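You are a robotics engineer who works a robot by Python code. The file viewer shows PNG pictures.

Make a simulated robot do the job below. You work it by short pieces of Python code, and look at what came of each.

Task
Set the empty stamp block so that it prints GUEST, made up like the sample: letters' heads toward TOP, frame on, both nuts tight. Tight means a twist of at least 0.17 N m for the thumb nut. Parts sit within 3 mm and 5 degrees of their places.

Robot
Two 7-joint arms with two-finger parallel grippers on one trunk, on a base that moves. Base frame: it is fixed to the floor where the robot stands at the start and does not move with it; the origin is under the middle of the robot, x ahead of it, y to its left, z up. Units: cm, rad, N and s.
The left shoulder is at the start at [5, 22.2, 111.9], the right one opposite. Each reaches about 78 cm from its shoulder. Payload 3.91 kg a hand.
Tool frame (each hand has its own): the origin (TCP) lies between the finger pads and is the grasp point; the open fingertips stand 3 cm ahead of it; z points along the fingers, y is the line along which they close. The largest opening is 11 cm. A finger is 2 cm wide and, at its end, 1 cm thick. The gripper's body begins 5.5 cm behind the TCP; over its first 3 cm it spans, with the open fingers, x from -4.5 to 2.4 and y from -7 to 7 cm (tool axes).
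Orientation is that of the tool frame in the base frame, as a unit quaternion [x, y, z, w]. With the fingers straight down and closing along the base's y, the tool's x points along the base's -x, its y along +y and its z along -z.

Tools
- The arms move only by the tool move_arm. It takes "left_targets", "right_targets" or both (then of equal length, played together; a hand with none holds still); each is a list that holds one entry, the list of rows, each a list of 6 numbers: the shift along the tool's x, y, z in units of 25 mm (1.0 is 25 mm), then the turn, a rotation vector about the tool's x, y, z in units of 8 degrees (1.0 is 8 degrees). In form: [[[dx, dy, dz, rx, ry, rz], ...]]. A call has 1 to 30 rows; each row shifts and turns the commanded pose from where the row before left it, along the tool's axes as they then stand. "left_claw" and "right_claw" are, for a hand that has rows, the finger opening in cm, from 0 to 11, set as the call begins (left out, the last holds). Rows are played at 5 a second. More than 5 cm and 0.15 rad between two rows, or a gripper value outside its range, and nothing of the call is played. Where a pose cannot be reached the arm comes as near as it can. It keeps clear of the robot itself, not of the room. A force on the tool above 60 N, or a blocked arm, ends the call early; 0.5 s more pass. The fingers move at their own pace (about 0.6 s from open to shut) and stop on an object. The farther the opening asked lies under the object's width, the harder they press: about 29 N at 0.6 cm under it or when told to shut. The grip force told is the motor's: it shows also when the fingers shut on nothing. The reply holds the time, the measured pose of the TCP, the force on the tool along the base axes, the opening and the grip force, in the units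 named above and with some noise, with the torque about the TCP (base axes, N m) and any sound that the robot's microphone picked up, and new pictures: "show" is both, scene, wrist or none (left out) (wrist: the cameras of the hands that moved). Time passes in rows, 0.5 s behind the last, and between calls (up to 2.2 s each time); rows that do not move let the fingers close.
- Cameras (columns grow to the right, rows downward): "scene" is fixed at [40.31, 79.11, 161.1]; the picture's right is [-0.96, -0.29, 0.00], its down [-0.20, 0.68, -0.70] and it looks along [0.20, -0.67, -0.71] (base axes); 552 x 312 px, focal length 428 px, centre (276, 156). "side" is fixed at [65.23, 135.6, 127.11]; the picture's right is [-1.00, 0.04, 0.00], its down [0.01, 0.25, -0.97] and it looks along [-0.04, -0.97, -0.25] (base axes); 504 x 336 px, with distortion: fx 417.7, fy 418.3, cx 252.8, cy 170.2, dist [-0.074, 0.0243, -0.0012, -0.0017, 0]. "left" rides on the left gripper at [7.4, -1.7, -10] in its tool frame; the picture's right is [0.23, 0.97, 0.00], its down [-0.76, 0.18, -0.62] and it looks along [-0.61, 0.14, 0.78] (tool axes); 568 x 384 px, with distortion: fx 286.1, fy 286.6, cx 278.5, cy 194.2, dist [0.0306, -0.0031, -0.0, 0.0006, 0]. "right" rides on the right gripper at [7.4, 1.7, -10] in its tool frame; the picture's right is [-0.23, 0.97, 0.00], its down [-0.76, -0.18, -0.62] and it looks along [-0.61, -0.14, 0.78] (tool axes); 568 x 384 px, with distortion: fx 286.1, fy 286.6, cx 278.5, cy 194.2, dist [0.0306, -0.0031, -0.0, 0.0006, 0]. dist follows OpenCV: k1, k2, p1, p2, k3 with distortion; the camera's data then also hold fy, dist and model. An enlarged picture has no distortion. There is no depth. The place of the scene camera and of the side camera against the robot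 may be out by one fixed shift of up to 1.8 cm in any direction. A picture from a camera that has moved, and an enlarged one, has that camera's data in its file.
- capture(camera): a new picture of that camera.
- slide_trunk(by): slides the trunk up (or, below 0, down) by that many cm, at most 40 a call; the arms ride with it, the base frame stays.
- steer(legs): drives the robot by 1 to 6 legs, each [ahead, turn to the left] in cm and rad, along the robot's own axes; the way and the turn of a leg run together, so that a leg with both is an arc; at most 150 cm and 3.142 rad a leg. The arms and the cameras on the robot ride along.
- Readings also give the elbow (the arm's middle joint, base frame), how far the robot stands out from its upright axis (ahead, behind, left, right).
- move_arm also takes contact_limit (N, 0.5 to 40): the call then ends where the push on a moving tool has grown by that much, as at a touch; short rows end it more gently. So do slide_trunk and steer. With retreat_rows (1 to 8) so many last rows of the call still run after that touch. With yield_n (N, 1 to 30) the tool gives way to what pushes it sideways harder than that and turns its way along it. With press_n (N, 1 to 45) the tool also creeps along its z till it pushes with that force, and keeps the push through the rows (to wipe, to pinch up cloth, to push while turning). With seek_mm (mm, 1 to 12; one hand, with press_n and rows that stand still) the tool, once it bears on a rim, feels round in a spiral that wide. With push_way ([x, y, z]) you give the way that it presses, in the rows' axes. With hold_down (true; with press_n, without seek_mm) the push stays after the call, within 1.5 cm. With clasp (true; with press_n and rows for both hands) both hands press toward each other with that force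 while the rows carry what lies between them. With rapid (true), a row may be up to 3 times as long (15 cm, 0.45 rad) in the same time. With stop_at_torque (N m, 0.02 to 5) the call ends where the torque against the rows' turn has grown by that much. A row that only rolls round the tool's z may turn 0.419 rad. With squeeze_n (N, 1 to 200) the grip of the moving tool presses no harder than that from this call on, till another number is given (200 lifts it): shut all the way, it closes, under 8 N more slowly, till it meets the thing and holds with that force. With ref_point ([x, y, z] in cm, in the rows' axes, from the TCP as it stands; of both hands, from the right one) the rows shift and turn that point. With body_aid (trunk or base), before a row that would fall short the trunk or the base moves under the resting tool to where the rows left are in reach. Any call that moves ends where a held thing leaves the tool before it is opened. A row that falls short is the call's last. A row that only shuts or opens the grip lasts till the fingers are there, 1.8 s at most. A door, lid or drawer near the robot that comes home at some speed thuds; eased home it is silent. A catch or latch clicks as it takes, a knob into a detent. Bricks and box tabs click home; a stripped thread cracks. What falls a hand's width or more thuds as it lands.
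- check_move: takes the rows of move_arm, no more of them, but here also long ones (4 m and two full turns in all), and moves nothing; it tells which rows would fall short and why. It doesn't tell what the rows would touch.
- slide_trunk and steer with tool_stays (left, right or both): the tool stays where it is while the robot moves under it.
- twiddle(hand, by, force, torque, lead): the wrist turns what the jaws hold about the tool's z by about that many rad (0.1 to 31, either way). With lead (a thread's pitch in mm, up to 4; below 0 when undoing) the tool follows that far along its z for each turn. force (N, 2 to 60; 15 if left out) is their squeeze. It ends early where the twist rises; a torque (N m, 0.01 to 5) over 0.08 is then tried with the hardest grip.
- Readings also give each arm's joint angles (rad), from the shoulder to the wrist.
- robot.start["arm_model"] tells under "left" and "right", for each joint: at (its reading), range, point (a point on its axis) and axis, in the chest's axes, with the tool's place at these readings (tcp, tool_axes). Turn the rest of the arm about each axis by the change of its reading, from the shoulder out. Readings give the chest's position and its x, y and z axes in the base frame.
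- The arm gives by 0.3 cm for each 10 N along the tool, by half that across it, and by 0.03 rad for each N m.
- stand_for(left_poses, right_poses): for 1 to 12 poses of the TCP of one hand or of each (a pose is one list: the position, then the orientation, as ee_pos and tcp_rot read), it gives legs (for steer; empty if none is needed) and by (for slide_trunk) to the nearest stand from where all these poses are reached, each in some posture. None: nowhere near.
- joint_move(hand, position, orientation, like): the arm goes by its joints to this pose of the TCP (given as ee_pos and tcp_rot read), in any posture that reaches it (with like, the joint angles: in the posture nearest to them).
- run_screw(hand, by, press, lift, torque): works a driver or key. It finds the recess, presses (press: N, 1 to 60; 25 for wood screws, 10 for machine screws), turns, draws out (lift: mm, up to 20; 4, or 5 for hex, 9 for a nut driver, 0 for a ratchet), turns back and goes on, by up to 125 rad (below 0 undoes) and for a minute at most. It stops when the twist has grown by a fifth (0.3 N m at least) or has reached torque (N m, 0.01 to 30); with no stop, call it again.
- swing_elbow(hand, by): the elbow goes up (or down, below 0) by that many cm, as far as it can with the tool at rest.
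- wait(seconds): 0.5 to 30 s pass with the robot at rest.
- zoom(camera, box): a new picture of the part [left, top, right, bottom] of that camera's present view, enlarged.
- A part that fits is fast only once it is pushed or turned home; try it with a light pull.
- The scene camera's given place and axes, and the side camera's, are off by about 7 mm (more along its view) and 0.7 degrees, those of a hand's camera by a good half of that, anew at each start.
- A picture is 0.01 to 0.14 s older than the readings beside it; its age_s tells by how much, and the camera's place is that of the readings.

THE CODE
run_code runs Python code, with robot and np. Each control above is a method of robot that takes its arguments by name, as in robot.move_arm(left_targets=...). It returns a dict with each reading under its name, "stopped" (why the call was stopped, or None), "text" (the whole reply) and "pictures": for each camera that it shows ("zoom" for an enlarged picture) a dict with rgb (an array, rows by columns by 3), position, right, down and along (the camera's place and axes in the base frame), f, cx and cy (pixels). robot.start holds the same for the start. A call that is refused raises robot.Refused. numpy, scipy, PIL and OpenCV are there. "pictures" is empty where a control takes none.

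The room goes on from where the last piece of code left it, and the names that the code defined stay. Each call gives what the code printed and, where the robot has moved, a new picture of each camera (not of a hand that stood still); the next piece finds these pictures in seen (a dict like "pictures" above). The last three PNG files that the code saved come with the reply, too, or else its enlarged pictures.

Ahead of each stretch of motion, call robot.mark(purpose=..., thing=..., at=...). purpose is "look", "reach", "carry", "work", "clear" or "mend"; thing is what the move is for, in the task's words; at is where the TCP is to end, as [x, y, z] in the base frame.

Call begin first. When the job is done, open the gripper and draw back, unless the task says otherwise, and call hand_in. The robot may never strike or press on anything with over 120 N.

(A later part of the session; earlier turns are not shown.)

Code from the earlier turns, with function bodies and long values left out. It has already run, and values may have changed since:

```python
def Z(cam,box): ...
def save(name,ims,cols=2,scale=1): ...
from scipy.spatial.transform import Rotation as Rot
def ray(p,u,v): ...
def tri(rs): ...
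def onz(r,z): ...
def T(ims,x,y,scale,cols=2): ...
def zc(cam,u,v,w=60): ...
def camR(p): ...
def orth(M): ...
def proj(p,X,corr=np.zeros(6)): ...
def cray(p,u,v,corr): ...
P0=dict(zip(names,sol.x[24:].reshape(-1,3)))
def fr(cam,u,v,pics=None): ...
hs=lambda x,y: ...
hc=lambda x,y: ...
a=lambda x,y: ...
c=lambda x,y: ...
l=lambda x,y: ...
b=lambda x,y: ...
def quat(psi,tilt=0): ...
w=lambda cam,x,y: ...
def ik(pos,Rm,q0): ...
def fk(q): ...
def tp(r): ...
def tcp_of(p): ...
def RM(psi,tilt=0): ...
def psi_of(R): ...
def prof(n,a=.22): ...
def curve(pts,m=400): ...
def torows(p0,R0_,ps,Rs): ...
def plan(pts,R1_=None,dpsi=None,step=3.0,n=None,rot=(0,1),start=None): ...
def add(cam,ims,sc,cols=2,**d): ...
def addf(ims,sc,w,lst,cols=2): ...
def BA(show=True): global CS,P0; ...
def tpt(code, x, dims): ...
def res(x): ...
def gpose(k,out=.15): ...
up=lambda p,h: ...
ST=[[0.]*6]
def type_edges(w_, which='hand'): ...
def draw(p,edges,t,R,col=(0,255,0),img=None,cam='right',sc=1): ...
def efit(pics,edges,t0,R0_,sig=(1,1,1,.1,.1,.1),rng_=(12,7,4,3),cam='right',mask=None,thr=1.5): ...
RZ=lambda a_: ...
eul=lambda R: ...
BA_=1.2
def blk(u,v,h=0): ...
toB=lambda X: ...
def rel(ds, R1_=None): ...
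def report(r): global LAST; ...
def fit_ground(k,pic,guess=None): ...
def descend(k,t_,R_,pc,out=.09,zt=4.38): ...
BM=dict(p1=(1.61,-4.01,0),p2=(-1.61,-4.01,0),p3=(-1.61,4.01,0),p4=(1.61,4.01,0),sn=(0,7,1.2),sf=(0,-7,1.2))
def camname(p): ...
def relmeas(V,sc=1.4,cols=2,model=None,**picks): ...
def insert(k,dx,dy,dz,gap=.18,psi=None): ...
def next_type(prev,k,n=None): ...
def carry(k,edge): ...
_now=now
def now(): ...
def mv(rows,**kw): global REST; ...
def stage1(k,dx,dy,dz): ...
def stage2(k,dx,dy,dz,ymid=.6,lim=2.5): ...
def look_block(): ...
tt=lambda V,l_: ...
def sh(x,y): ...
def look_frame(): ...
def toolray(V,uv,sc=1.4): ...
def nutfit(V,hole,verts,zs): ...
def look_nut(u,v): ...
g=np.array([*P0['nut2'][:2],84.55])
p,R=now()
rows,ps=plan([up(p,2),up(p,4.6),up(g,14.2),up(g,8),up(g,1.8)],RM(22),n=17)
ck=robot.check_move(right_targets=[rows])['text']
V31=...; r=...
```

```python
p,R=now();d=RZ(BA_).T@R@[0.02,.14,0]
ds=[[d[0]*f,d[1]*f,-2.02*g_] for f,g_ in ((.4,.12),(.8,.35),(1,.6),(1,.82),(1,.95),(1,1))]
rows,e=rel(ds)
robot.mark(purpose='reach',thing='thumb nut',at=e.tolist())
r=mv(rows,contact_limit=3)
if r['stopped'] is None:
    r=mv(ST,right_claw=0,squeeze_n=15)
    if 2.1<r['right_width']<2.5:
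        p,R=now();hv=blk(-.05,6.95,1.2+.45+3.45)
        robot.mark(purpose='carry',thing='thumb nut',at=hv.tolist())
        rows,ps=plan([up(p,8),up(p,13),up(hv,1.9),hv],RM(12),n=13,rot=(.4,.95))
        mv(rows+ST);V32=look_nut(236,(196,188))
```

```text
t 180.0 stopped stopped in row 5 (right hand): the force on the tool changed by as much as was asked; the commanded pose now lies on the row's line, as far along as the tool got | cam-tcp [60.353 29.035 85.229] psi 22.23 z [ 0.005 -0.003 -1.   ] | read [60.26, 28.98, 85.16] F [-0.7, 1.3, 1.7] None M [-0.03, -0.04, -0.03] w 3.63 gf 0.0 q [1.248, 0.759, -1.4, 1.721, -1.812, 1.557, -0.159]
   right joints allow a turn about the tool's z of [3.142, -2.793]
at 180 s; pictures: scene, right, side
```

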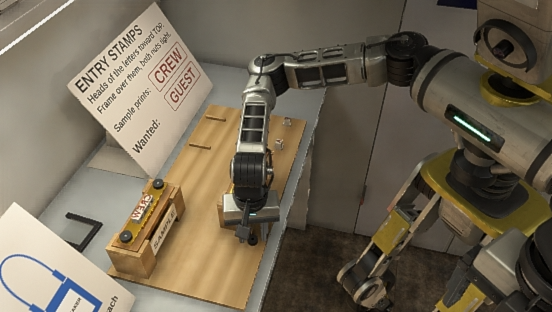

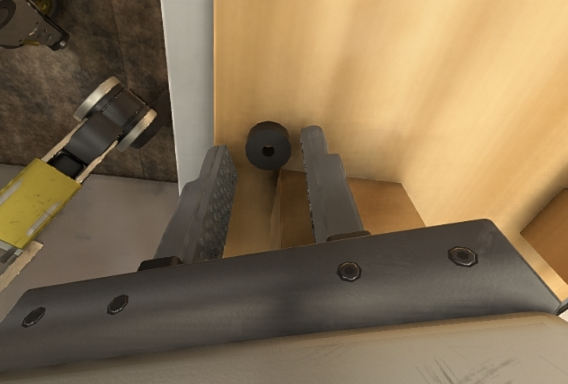

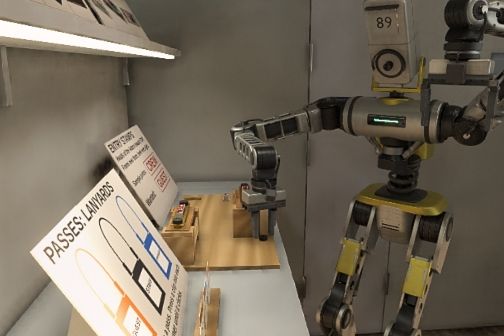

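```python
print(r['text'])
V33=[zc('right',262,130,130),zc('side',258,215,70),zc('scene',245,205,90),zc('side',255,175,110)]
save('a.png',V33,scale=1.4)
```

```text
t: 180.0
left_ee_pos: [23.46, 56.04, 118.68]
left_tcp_rot: [-0.415, 0.91, -0.001, 0.0]
left_ft_force: [-0.3, 0.2, 0.1]
left_moment: [0.01, 0.0, 0.0]
left_width: 11.01
left_gripper_force: 0.0
left_joint angles: [-0.436, 2.47, 0.749, 1.534, 2.36, -1.672, 0.538]
left_elbow: [-3.24, 45.82, 133.19]
right_ee_pos: [60.26, 28.98, 85.16]
right_tcp_rot: [0.557, 0.831, -0.001, 0.003]
right_ft_force: [-0.7, 1.3, 1.7]
right_moment: [-0.03, -0.04, -0.03]
right_width: 3.63
right_gripper_force: 0.0
right_joint angles: [1.248, 0.759, -1.4, 1.721, -1.812, 1.557, -0.159]
right_elbow: [65.05, 0.8, 105.29]
right joints allow a turn about the tool's z of: [3.142, -2.793]
trunk travel left (down, up): [-36.3, 11.9]
robot x, y, heading: [16.07, 7.4, 0.859]
stands out: [52.6, 29.3, 47.1, 47.9]
chest position: [15.98, 7.31, 112.05]
chest axes: [[0.655, 0.7557, 0.0001], [-0.7557, 0.655, -0.0001], [-0.0001, 0.0, 1.0]]
stopped in row 5 (right hand): the force on the tool changed by as much as was asked; the commanded pose now lies on the row's line, as far along as the tool got
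at 180 s; pictures: a.png
```

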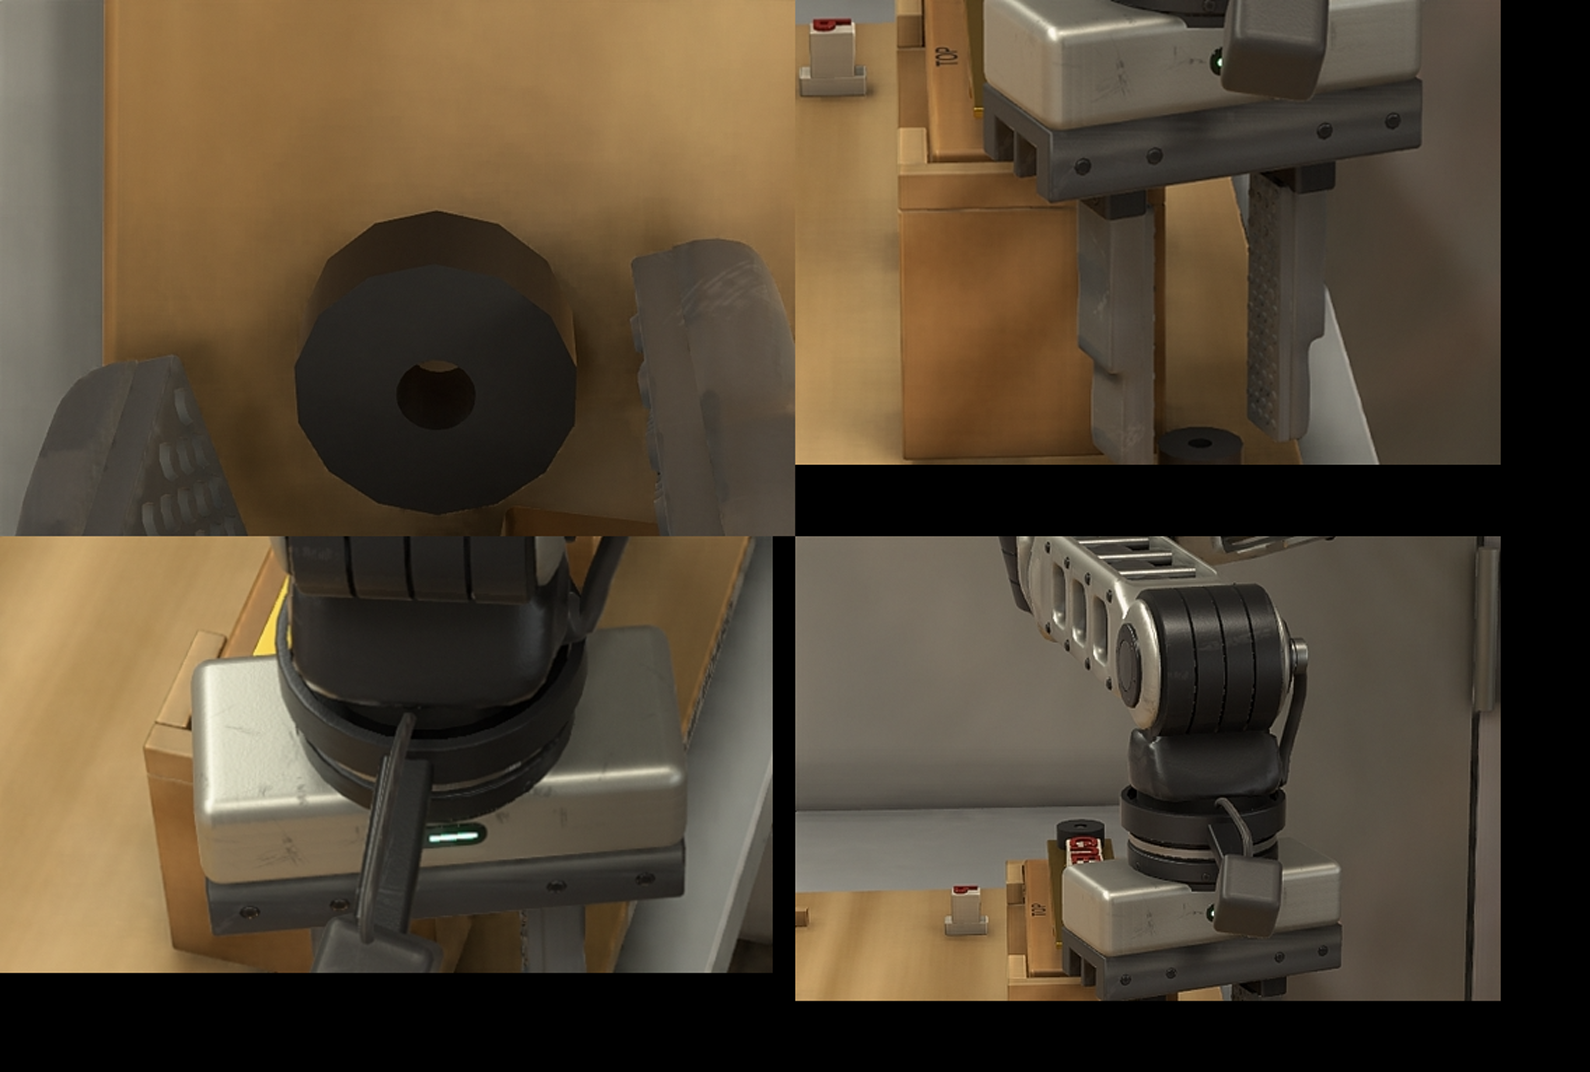

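```python
nutfit(V33,(436,395),[(295,371),(298,423),(329,471),(377,503),(438,515),(498,503),(546,470),(574,422),(577,369),(549,316),(498,278),(435,264),(372,279),(322,317)],[3.1,3.2,3.3])
p,R=now();nc=onz(toolray(V33,(436,395)),3.25);nw=p+R@nc
Rg=RM(44);g=nw-Rg@[-.6,0,2.44];print(p,nw,g)
robot.mark(purpose='mend',thing='thumb nut',at=g.tolist())
ps=[];Rs=[]
for f,z in ((.12,.15),(.38,.25),(.66,.25),(.9,.2),(1,.05),(1,-.15),(1,-.35),(1,-.55),(1,-.7),(1,g[2]-p[2])):
    ps.append(np.r_[p[:2]+(g-p)[:2]*f,p[2]+z]);Rs.append(Rot.from_rotvec(f*Rot.from_matrix(Rg@R.T).as_rotvec()).as_matrix()@R)
r=mv(torows(p,R,ps,Rs)+ST,contact_limit=3)
V34=[zc('right',265,160,130),zc('side',260,225,60),zc('scene',250,235,70)]
save('a.png',V34,scale=1.4)
```

```text
3.1 hole [0.057 0.063 3.1  ] circle [0.044 0.062 1.192] 0.009
3.2 hole [0.002 0.046 3.2  ] circle [-0.012  0.045  1.201] 0.009
3.3 hole [-0.053  0.03   3.3  ] circle [-0.067  0.029  1.211] 0.009
[60.306 29.007 85.195] [60.357 28.993 81.945] [59.94  29.424 84.385]
t 182.4 stopped None | cam-tcp [60.157 29.587 84.305] psi 43.71 z [ 0.004  0.003 -1.   ] | read [59.92, 29.5, 84.26] F [0.7, -0.2, 0.0] None M [-0.02, 0.0, 0.0] w 3.63 gf 0.1 q [1.248, 0.745, -1.426, 1.709, -1.82, 1.524, -0.525]
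   right joints allow a turn about the tool's z of [3.665, -2.443]
at 182 s; pictures: scene, right, side, a.png
```

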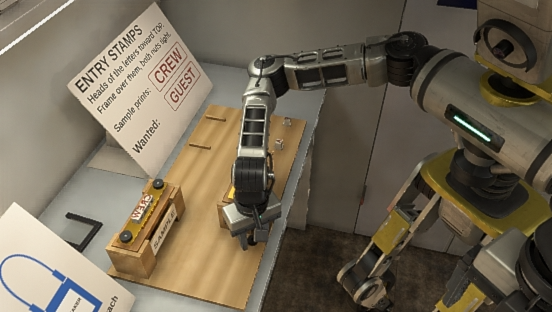

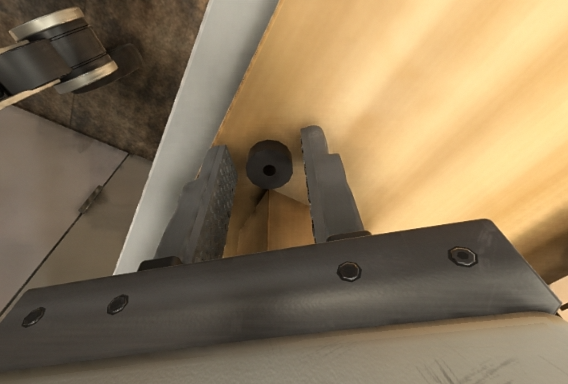

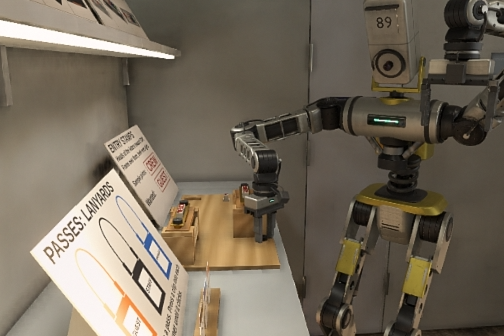

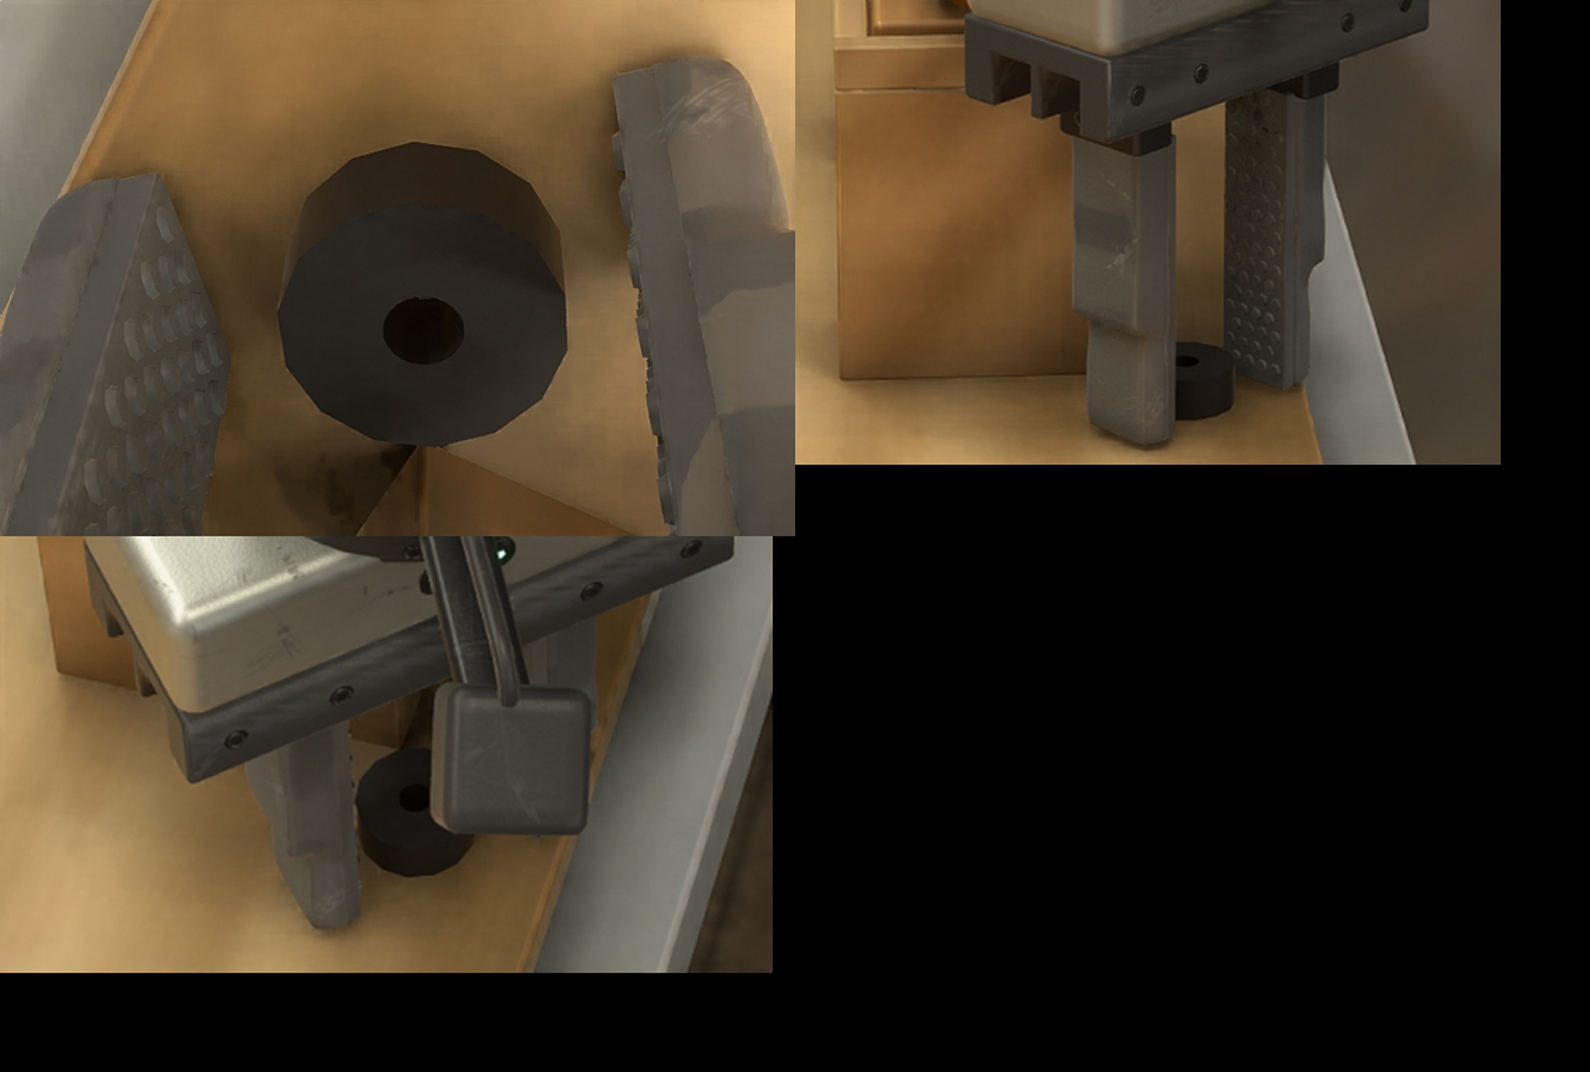

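```python
nutfit(V34,(424,331),[(277,312),(286,365),(322,412),(380,440),(440,447),(500,432),(545,396),(568,346),(565,293),(531,243),(477,211),(411,202),(348,220),(299,260)],[2.3,2.4,2.5])
robot.mark(purpose='reach',thing='thumb nut',at=now()[0].tolist())
r=mv(ST,right_claw=0,squeeze_n=15)
if 2.15<r['right_width']<2.5:
    p,R=now();Rg=RM(12);hv=blk(-.05,6.95,1.2+.45+3.42)-Rg@[-.65,0,0]
    robot.mark(purpose='carry',thing='thumb nut',at=hv.tolist())
    aw=R@[.25,0,0]
    rows,ps=plan([up(p+aw,8),up(p+aw,13),up(hv,1.9),hv],Rg,n=15,rot=(.5,.98))
    print(np.abs(rows).max(0))
    mv(rows+ST);V32=look_nut(236,(196,188))
```

```text
2.3 hole [-0.593 -0.025  2.3  ] circle [-0.597 -0.025  1.211] 0.006
2.4 hole [-0.658 -0.043  2.4  ] circle [-0.661 -0.043  1.221] 0.006
2.5 hole [-0.722 -0.062  2.5  ] circle [-0.726 -0.061  1.231] 0.006
t 183.4 stopped None | cam-tcp [60.131 29.461 84.347] psi 43.68 z [-0.002  0.001 -1.   ] | read [59.92, 29.51, 84.25] F [-0.2, 0.5, -0.6] [-0.12, -0.04, 0.12] M [0.01, 0.04, -0.02] w 2.33 gf 13.9 q [1.248, 0.745, -1.424, 1.703, -1.813, 1.525, -0.531]
   right joints allow a turn about the tool's z of [3.665, -2.443]
[0.606 0.292 0.658 0.001 0.001 0.707]
t 186.8 stopped None | cam-tcp [64.892 25.728 95.822] psi 12.05 z [-0.    -0.002 -1.   ] | read [64.62, 25.58, 95.87] F [0.8, -0.9, -0.4] None M [0.02, 0.01, 0.02] w 2.33 gf 14.1 q [1.419, 0.89, -1.281, 1.735, -1.637, 1.758, -0.101]
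   right joints allow a turn about the tool's z of [3.142, -2.793]
at 187 s; pictures: scene, right, side, b.png
```

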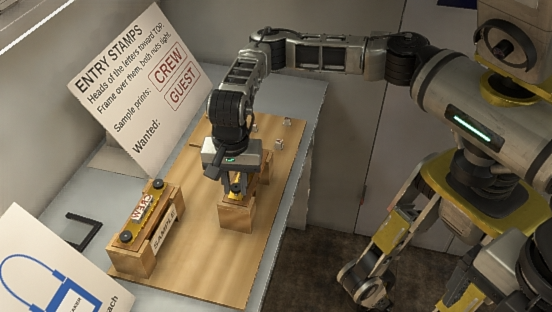

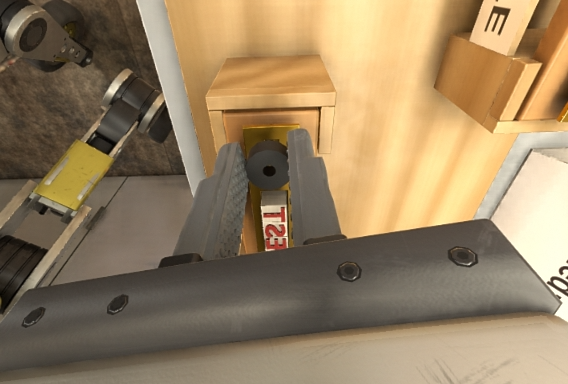

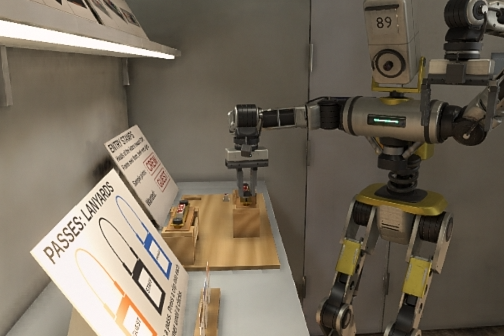

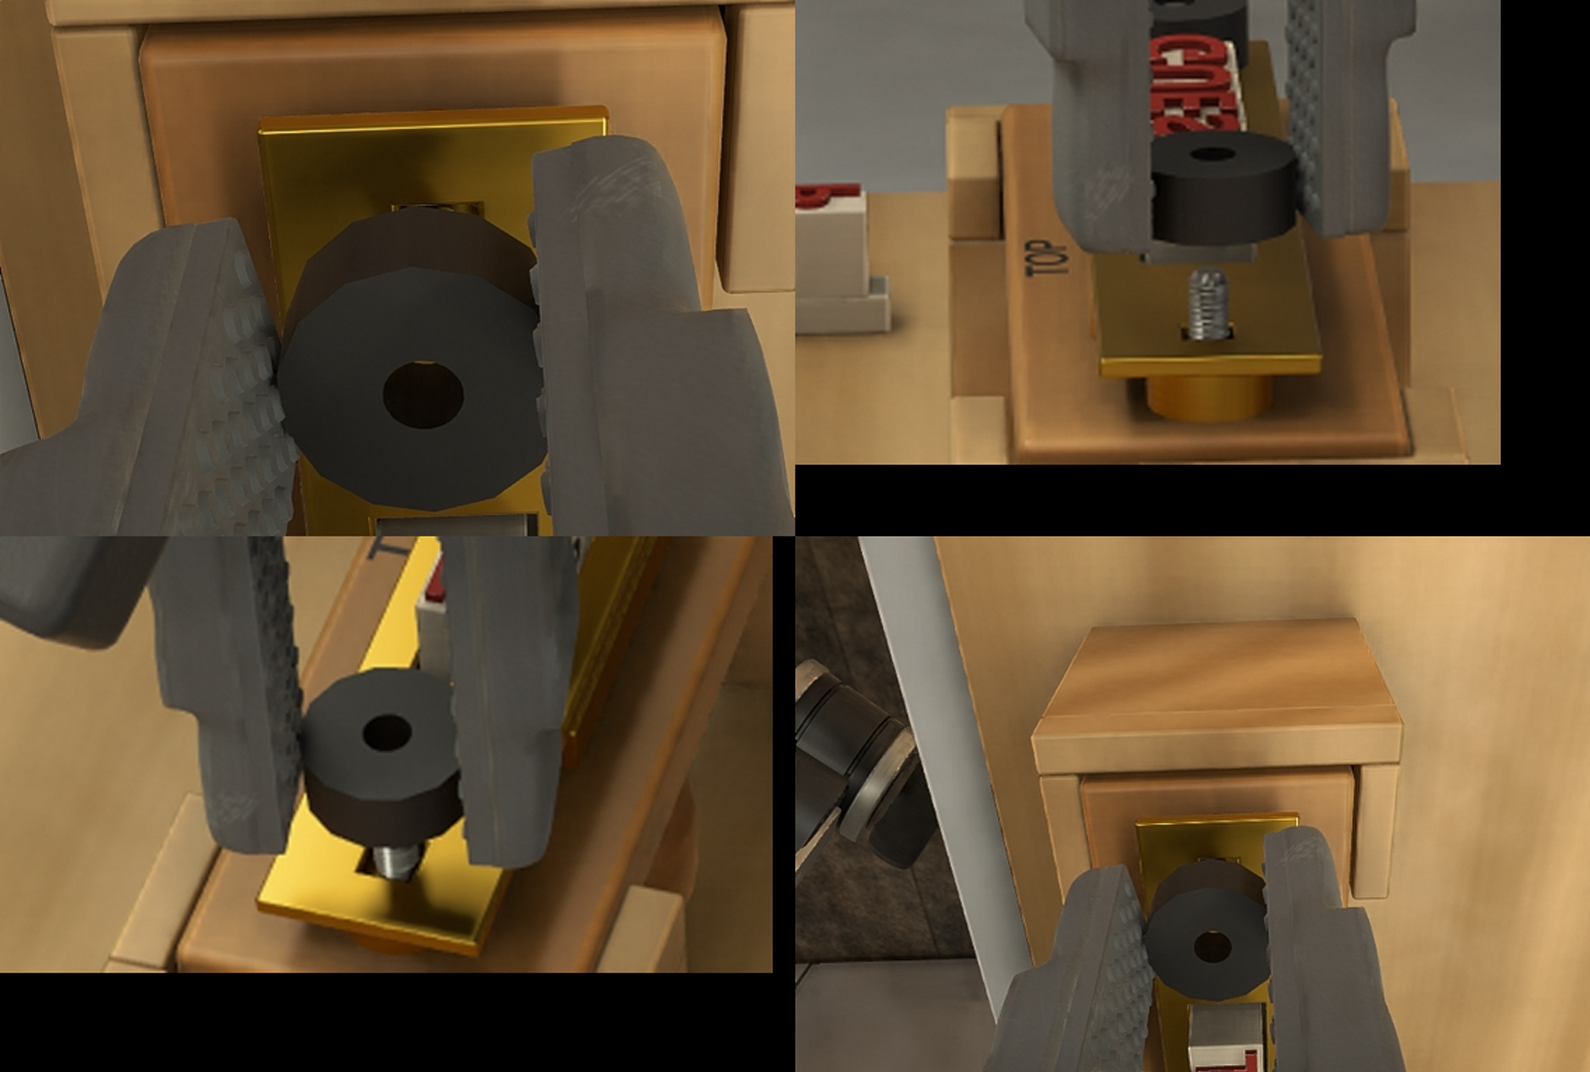

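```python
BM4=dict(BM,f4=(1.58,8.2,.3),f3=(-1.6,8.2,.3))
m=relmeas(V32,model=BM4,sn=[(1208,272)],f4=[(609,119),(1099,359),(257,900)],f3=[(257,130),(1321,355),(477,944)],nut=[(423,395),(1212,154),(387,733)],
 ha=[(485,201),(1181,342),(355,872)],hb=[(391,205),(1236,340),(412,882)])
nutfit(V32,(423,395),[(277,378),(287,430),(321,476),(374,504),(435,511),(495,496),(542,459),(476,277),(411,267),(348,285),(299,325)],[2.2,2.3,2.4])
print(tt(V32,[(1212,154),(387,733)]),tt(V32,[(1150,251),(285,853)]))
```

```text
block [-0.018  0.024  0.013] 0.01 cam [-0.168 -0.012  0.033] rms 0.71 max 2.0
  nut [-0.094  7.094  2.991]
  ha [0.428 7.415 0.29 ]
  hb [-0.414  7.417  0.316]
2.2 hole [-0.558 -0.023  2.2  ] circle [-0.566 -0.027  1.194] 0.007
2.3 hole [-0.623 -0.041  2.3  ] circle [-0.631 -0.046  1.204] 0.007
2.4 hole [-0.687 -0.059  2.4  ] circle [-0.695 -0.064  1.214] 0.007
(array([64.813, 25.193, 93.68 ]), [0.01, 0.01]) (array([65.721, 26.84 , 92.762]), [0.0, 0.0])
at 187 s; pictures: none, as the robot has not moved
```

```python
ds=[[.04,-.05,-.12],[.07,-.09,-.32],[.07,-.09,-.52],[.07,-.09,-.68]]+[[.07,-.09,-.68-.09*i] for i in range(1,9)]
rows,e=rel(ds)
robot.mark(purpose='carry',thing='thumb nut',at=e.tolist())
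r=mv(rows+ST*2,contact_limit=3);V35=look_nut(236,(196,188))
```

```text
t 189.9 stopped stopped in row 13 (right hand): the force on the tool changed by as much as was asked; the commanded pose now lies on the row's line, as far along as the tool got | cam-tcp [64.816 25.768 94.515] psi 12.12 z [ 0.    -0.001 -1.   ] | read [64.81, 25.54, 94.57] F [0.6, 0.6, 0.9] None M [0.02, 0.0, 0.01] w 2.33 gf 13.4 q [1.395, 0.897, -1.29, 1.74, -1.655, 1.731, -0.106]
   right joints allow a turn about the tool's z of [3.142, -2.793]
at 190 s; pictures: scene, right, side, b.png
```

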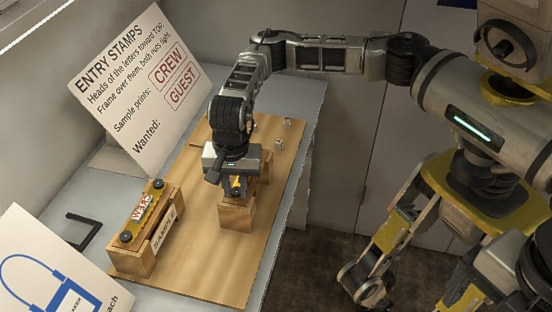

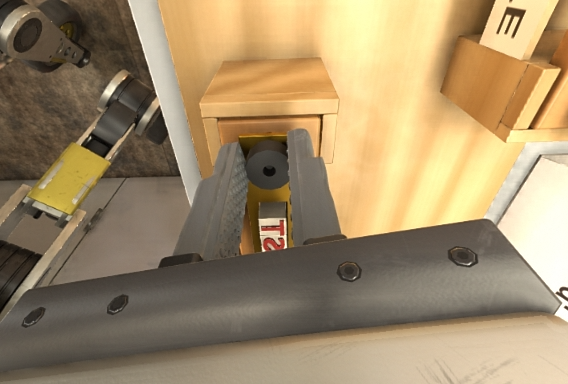

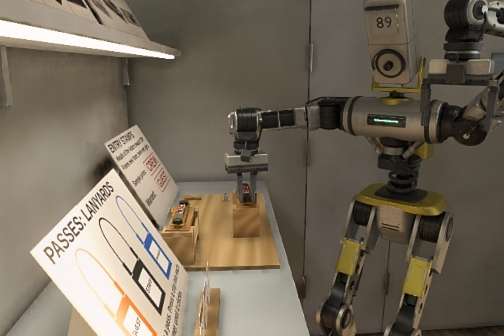

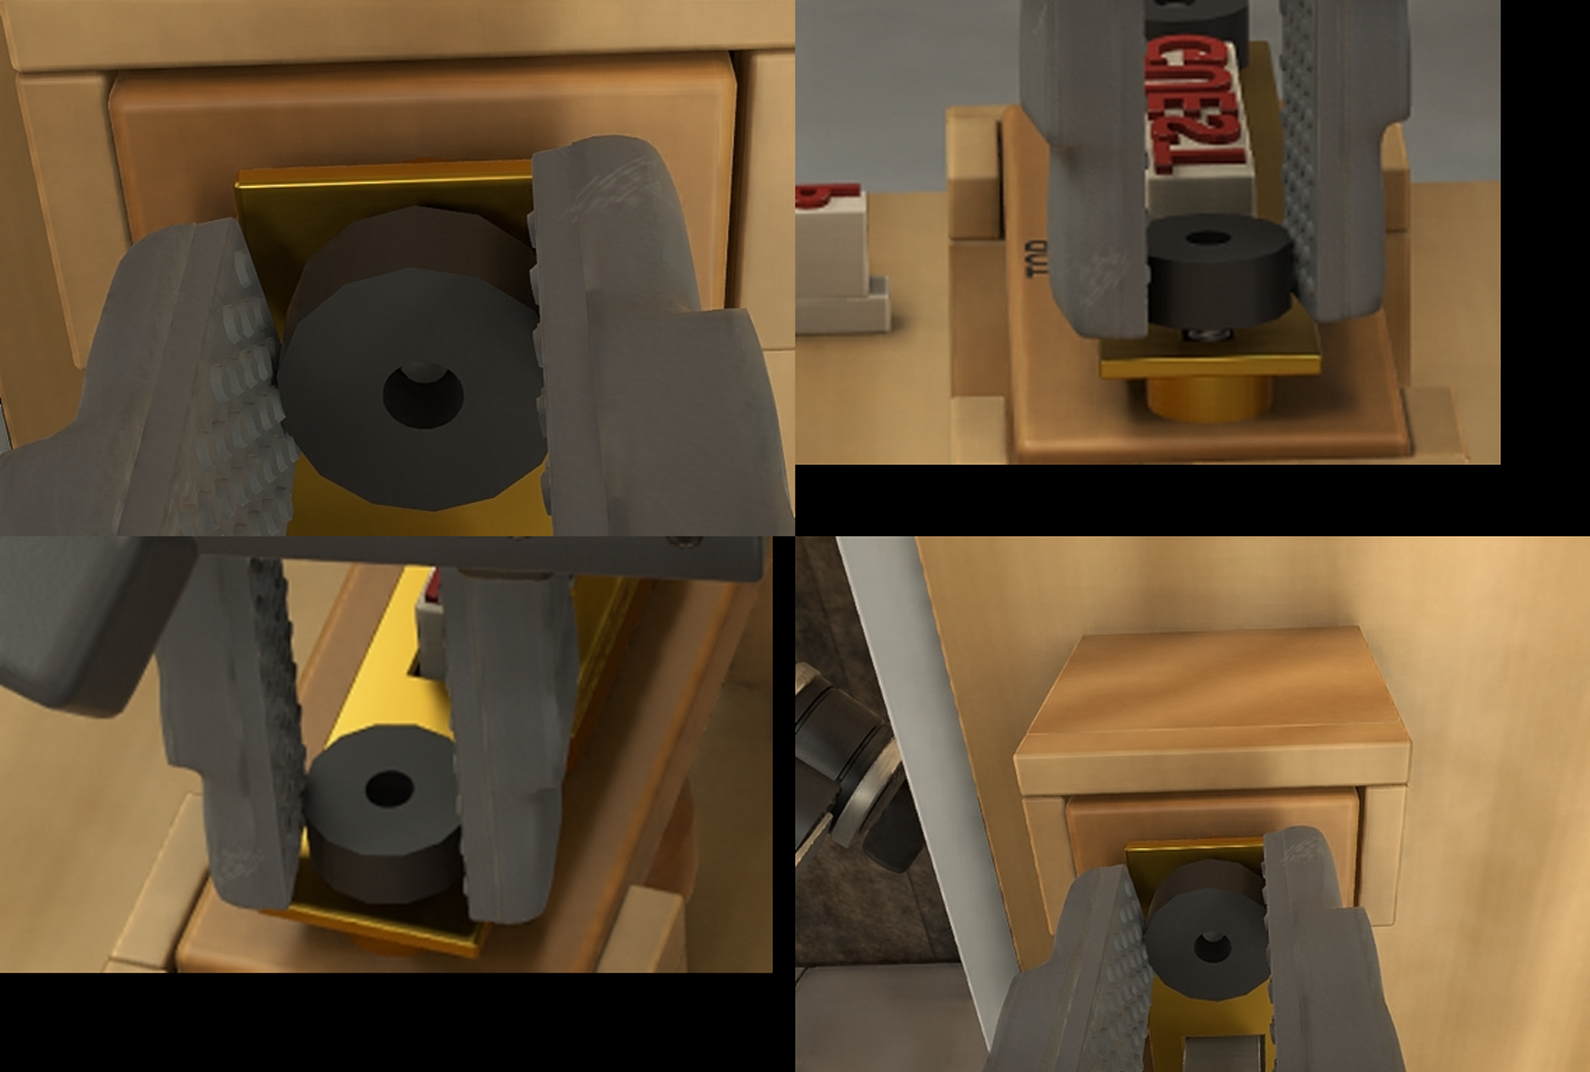

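```python
p,R=now();nw=p+R@[-.54,-.02,0]
an=[0,.35,.75]+[1.04]*16+[.8,.45]
endp=nw+RZ(-8*sum(an))@(p-nw)
robot.mark(purpose='work',thing='thumb nut',at=up(endp,-.05).tolist())
r=mv([[0,0,0,0,0,a_] for a_ in an],press_n=3,ref_point=[-.54,-.02,0]);V36=look_nut(236,(196,188))
```

```text
t 194.7 stopped None | cam-tcp [65.208 24.722 94.507] psi -140.10 z [ 0.001 -0.002 -1.   ] | read [65.24, 24.75, 94.53] F [0.0, 1.5, 3.6] None M [0.05, 0.05, 0.05] w 2.33 gf 14.3 q [1.309, 0.913, -1.178, 1.758, -1.696, 1.78, 2.529]
   right joints allow a turn about the tool's z of [0.524, -5.411]
at 195 s; pictures: scene, right, side, b.png
```

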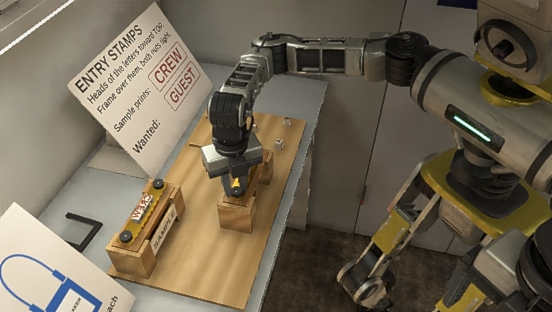

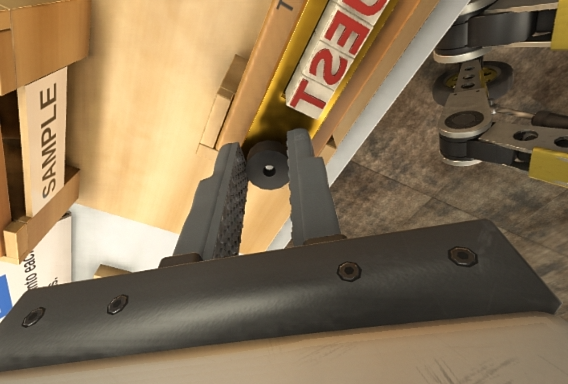

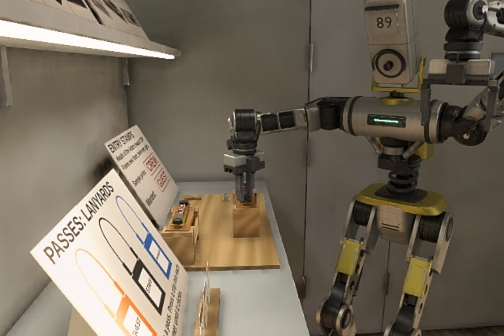

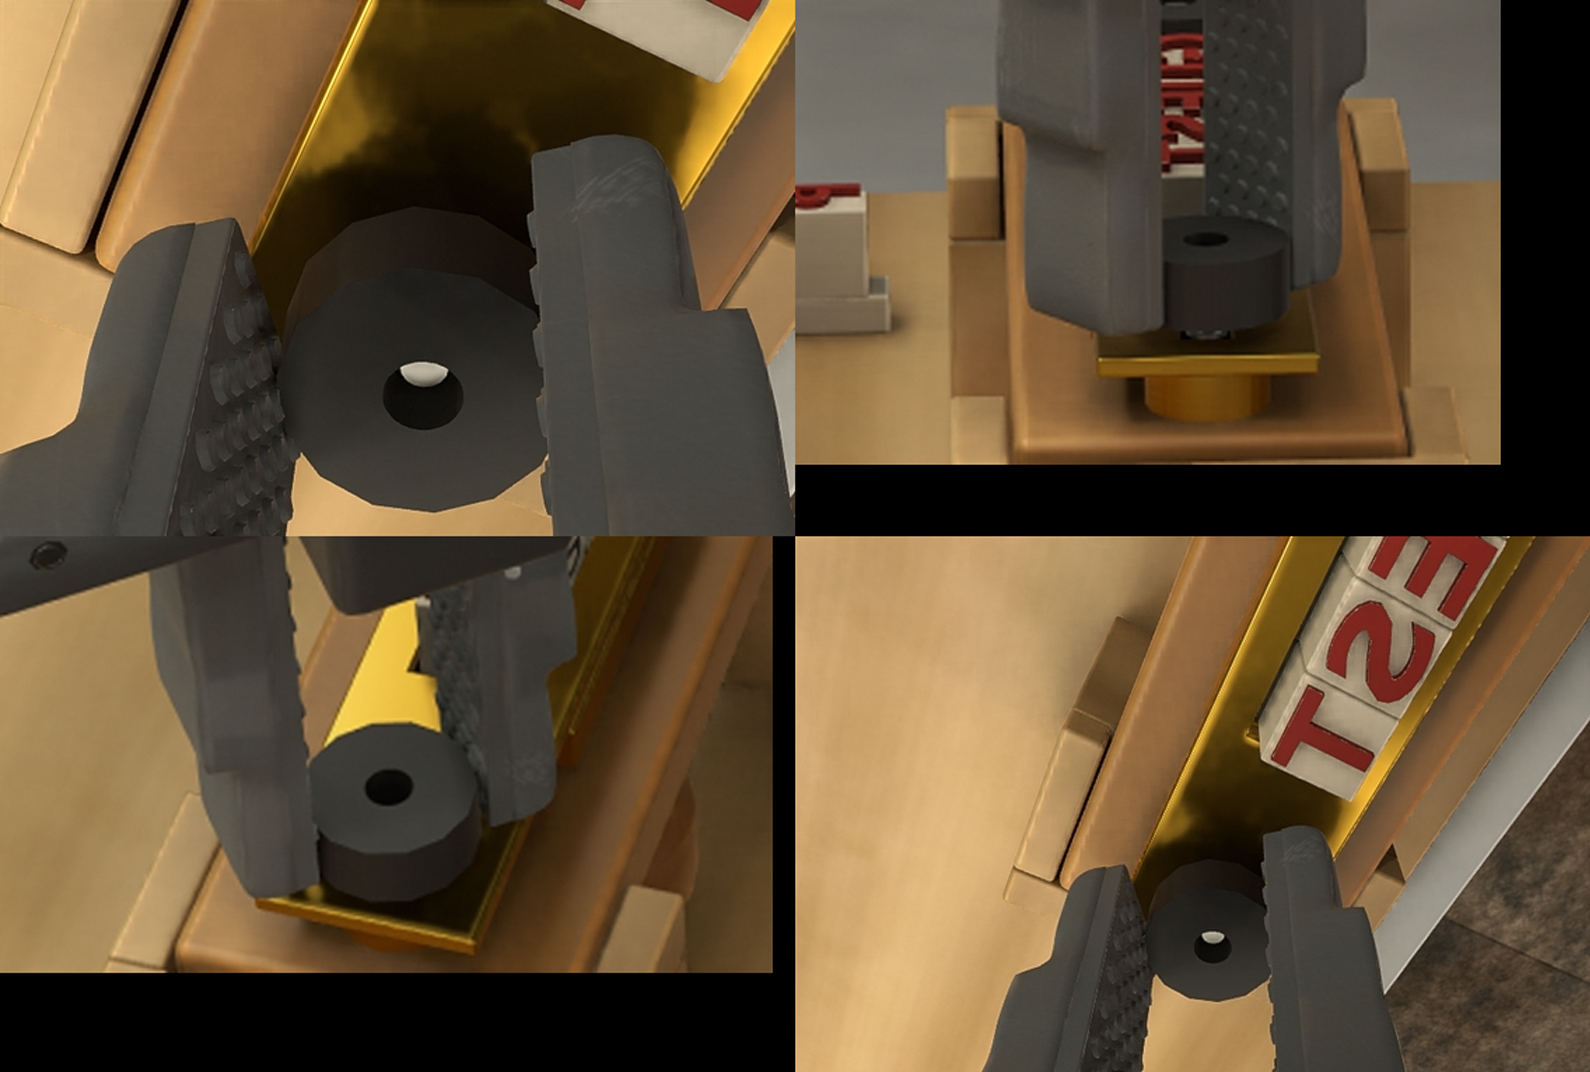

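```python
p,R=now();nw=p+R@[-.55,-.02,-.12]
robot.mark(purpose='work',thing='thumb nut',at=nw.tolist())
mv(ST,right_claw=3.3)
an=np.cumsum([4,8,8,17,21,21,21,20,15,7]);fs=[.25,.65,1]+[1]*7
r=mv(torows(p,R,[p+(nw-p)*f for f in fs],[R@RZ(-a_) for a_ in an]))
V37=look_nut(236,(196,188))
```

```text
t 195.2 stopped None | cam-tcp [65.278 24.48  94.283] psi -139.86 z [ 0.001 -0.003 -1.   ] | read [65.34, 24.63, 94.33] F [-0.1, 0.3, 0.5] [0.37, 0.15, 1.33] M [0.03, -0.01, 0.02] w 3.33 gf 0.1 q [1.306, 0.915, -1.18, 1.759, -1.698, 1.778, 2.527]
   right joints allow a turn about the tool's z of [0.524, -5.411]
t 197.6 stopped None | cam-tcp [64.935 25.026 94.478] psi 2.53 z [-0.002 -0.005 -1.   ] | read [64.95, 24.96, 94.6] F [1.0, 1.2, 0.1] None M [0.0, 0.04, 0.0] w 3.33 gf 0.0 q [1.346, 0.904, -1.225, 1.751, -1.676, 1.765, 0.052]
   right joints allow a turn about the tool's z of [2.967, -2.967]
at 198 s; pictures: scene, right, side, b.png
```

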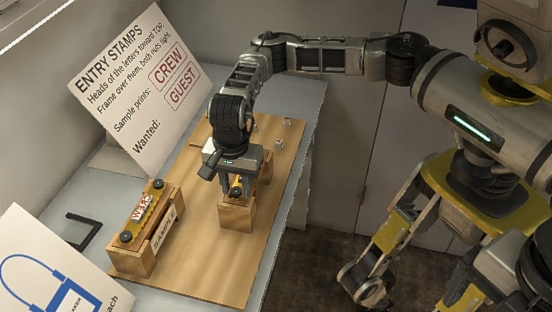

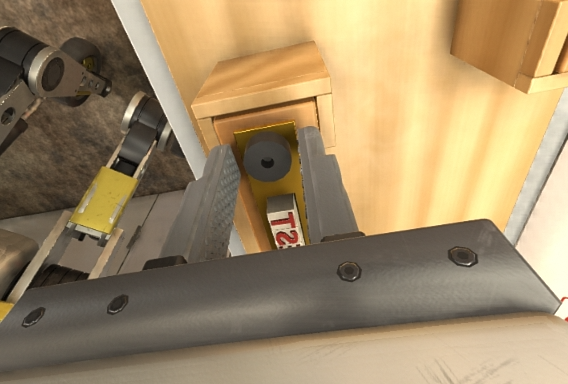

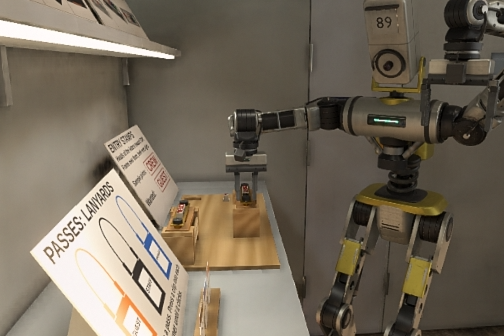

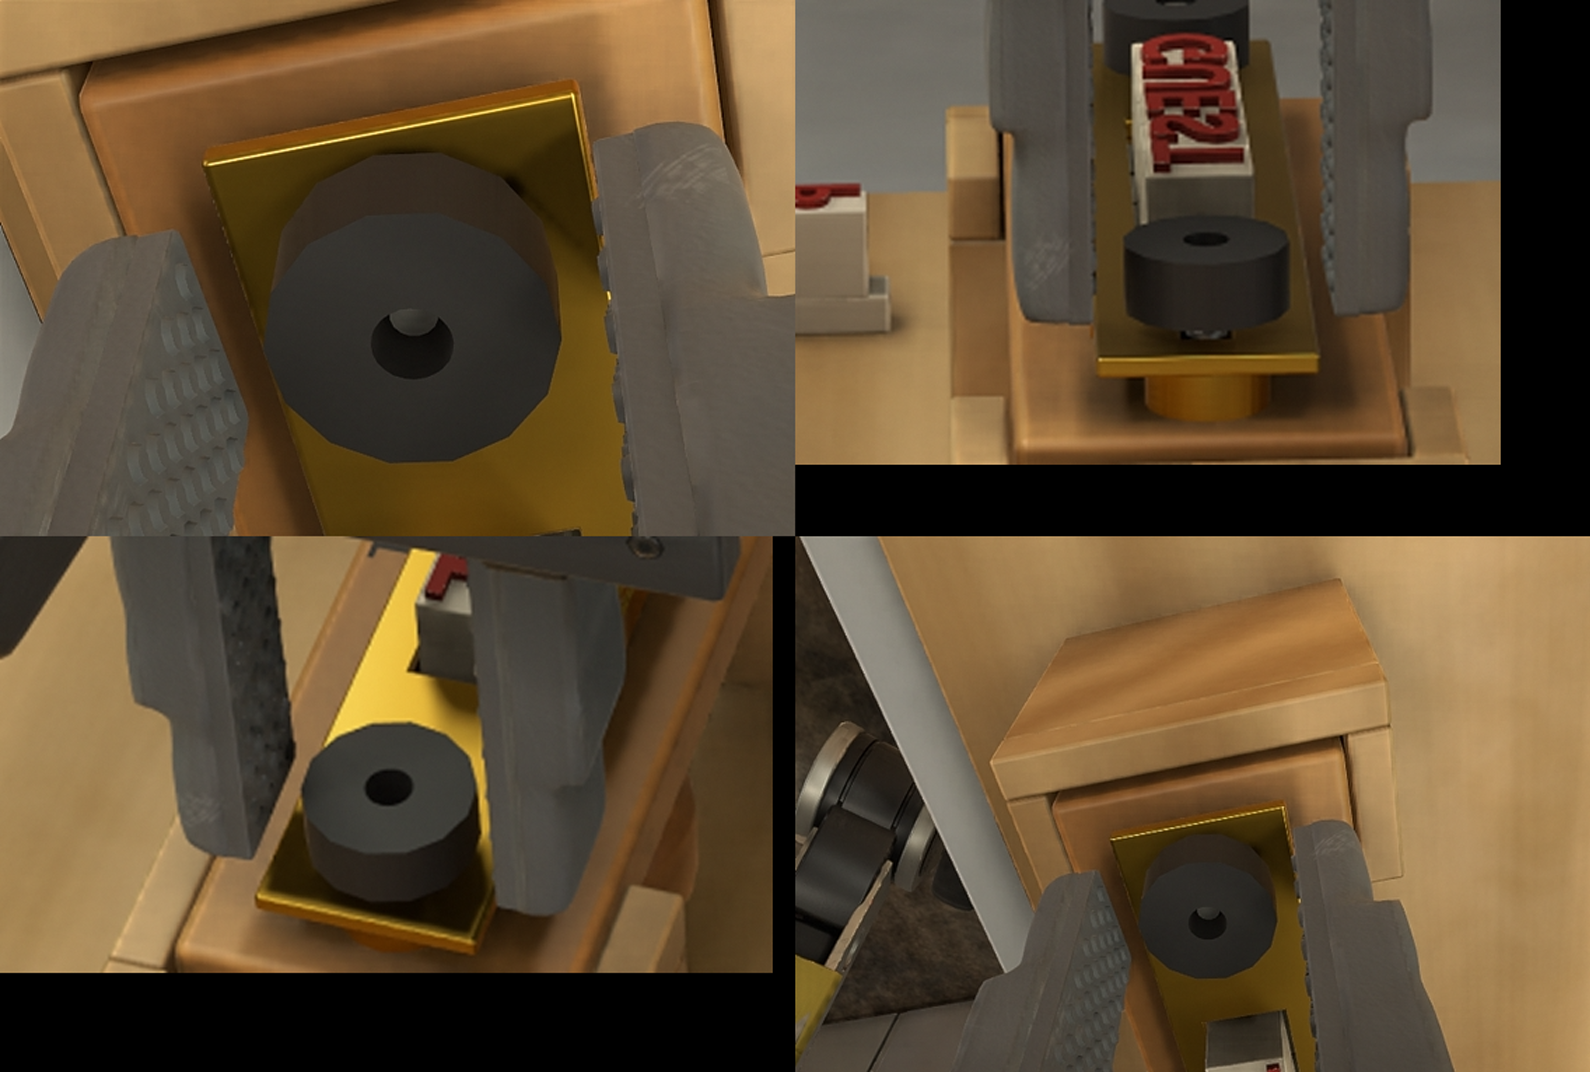

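```python
p,R=now()
robot.mark(purpose='work',thing='thumb nut',at=up(p,-.35).tolist())
r=robot.twiddle(hand='right',by=31,force=12,torque=0.26,lead=1.0);report(r);print(r['right_elbow']);REST=_now()[1]
V38=look_nut(236,(196,188))
```

```text
t 258.2 stopped the twist at the wrist rose to the torque asked for | cam-tcp [65.184 25.067 94.183] psi 18.92 z [ 0.006 -0.017 -1.   ] | read [64.9, 25.04, 94.17] F [0.5, -1.1, 0.0] [-0.48, -0.27, -0.21] M [0.02, 0.03, 0.0] w 3.67 gf 0.1 q [1.234, 0.867, -1.084, 1.744, -1.752, 1.843, -0.244]
   fingers rolled 22.637
   strokes 11
[65.36, -2.46, 106.36]
at 258 s; pictures: scene, right, side, b.png
```

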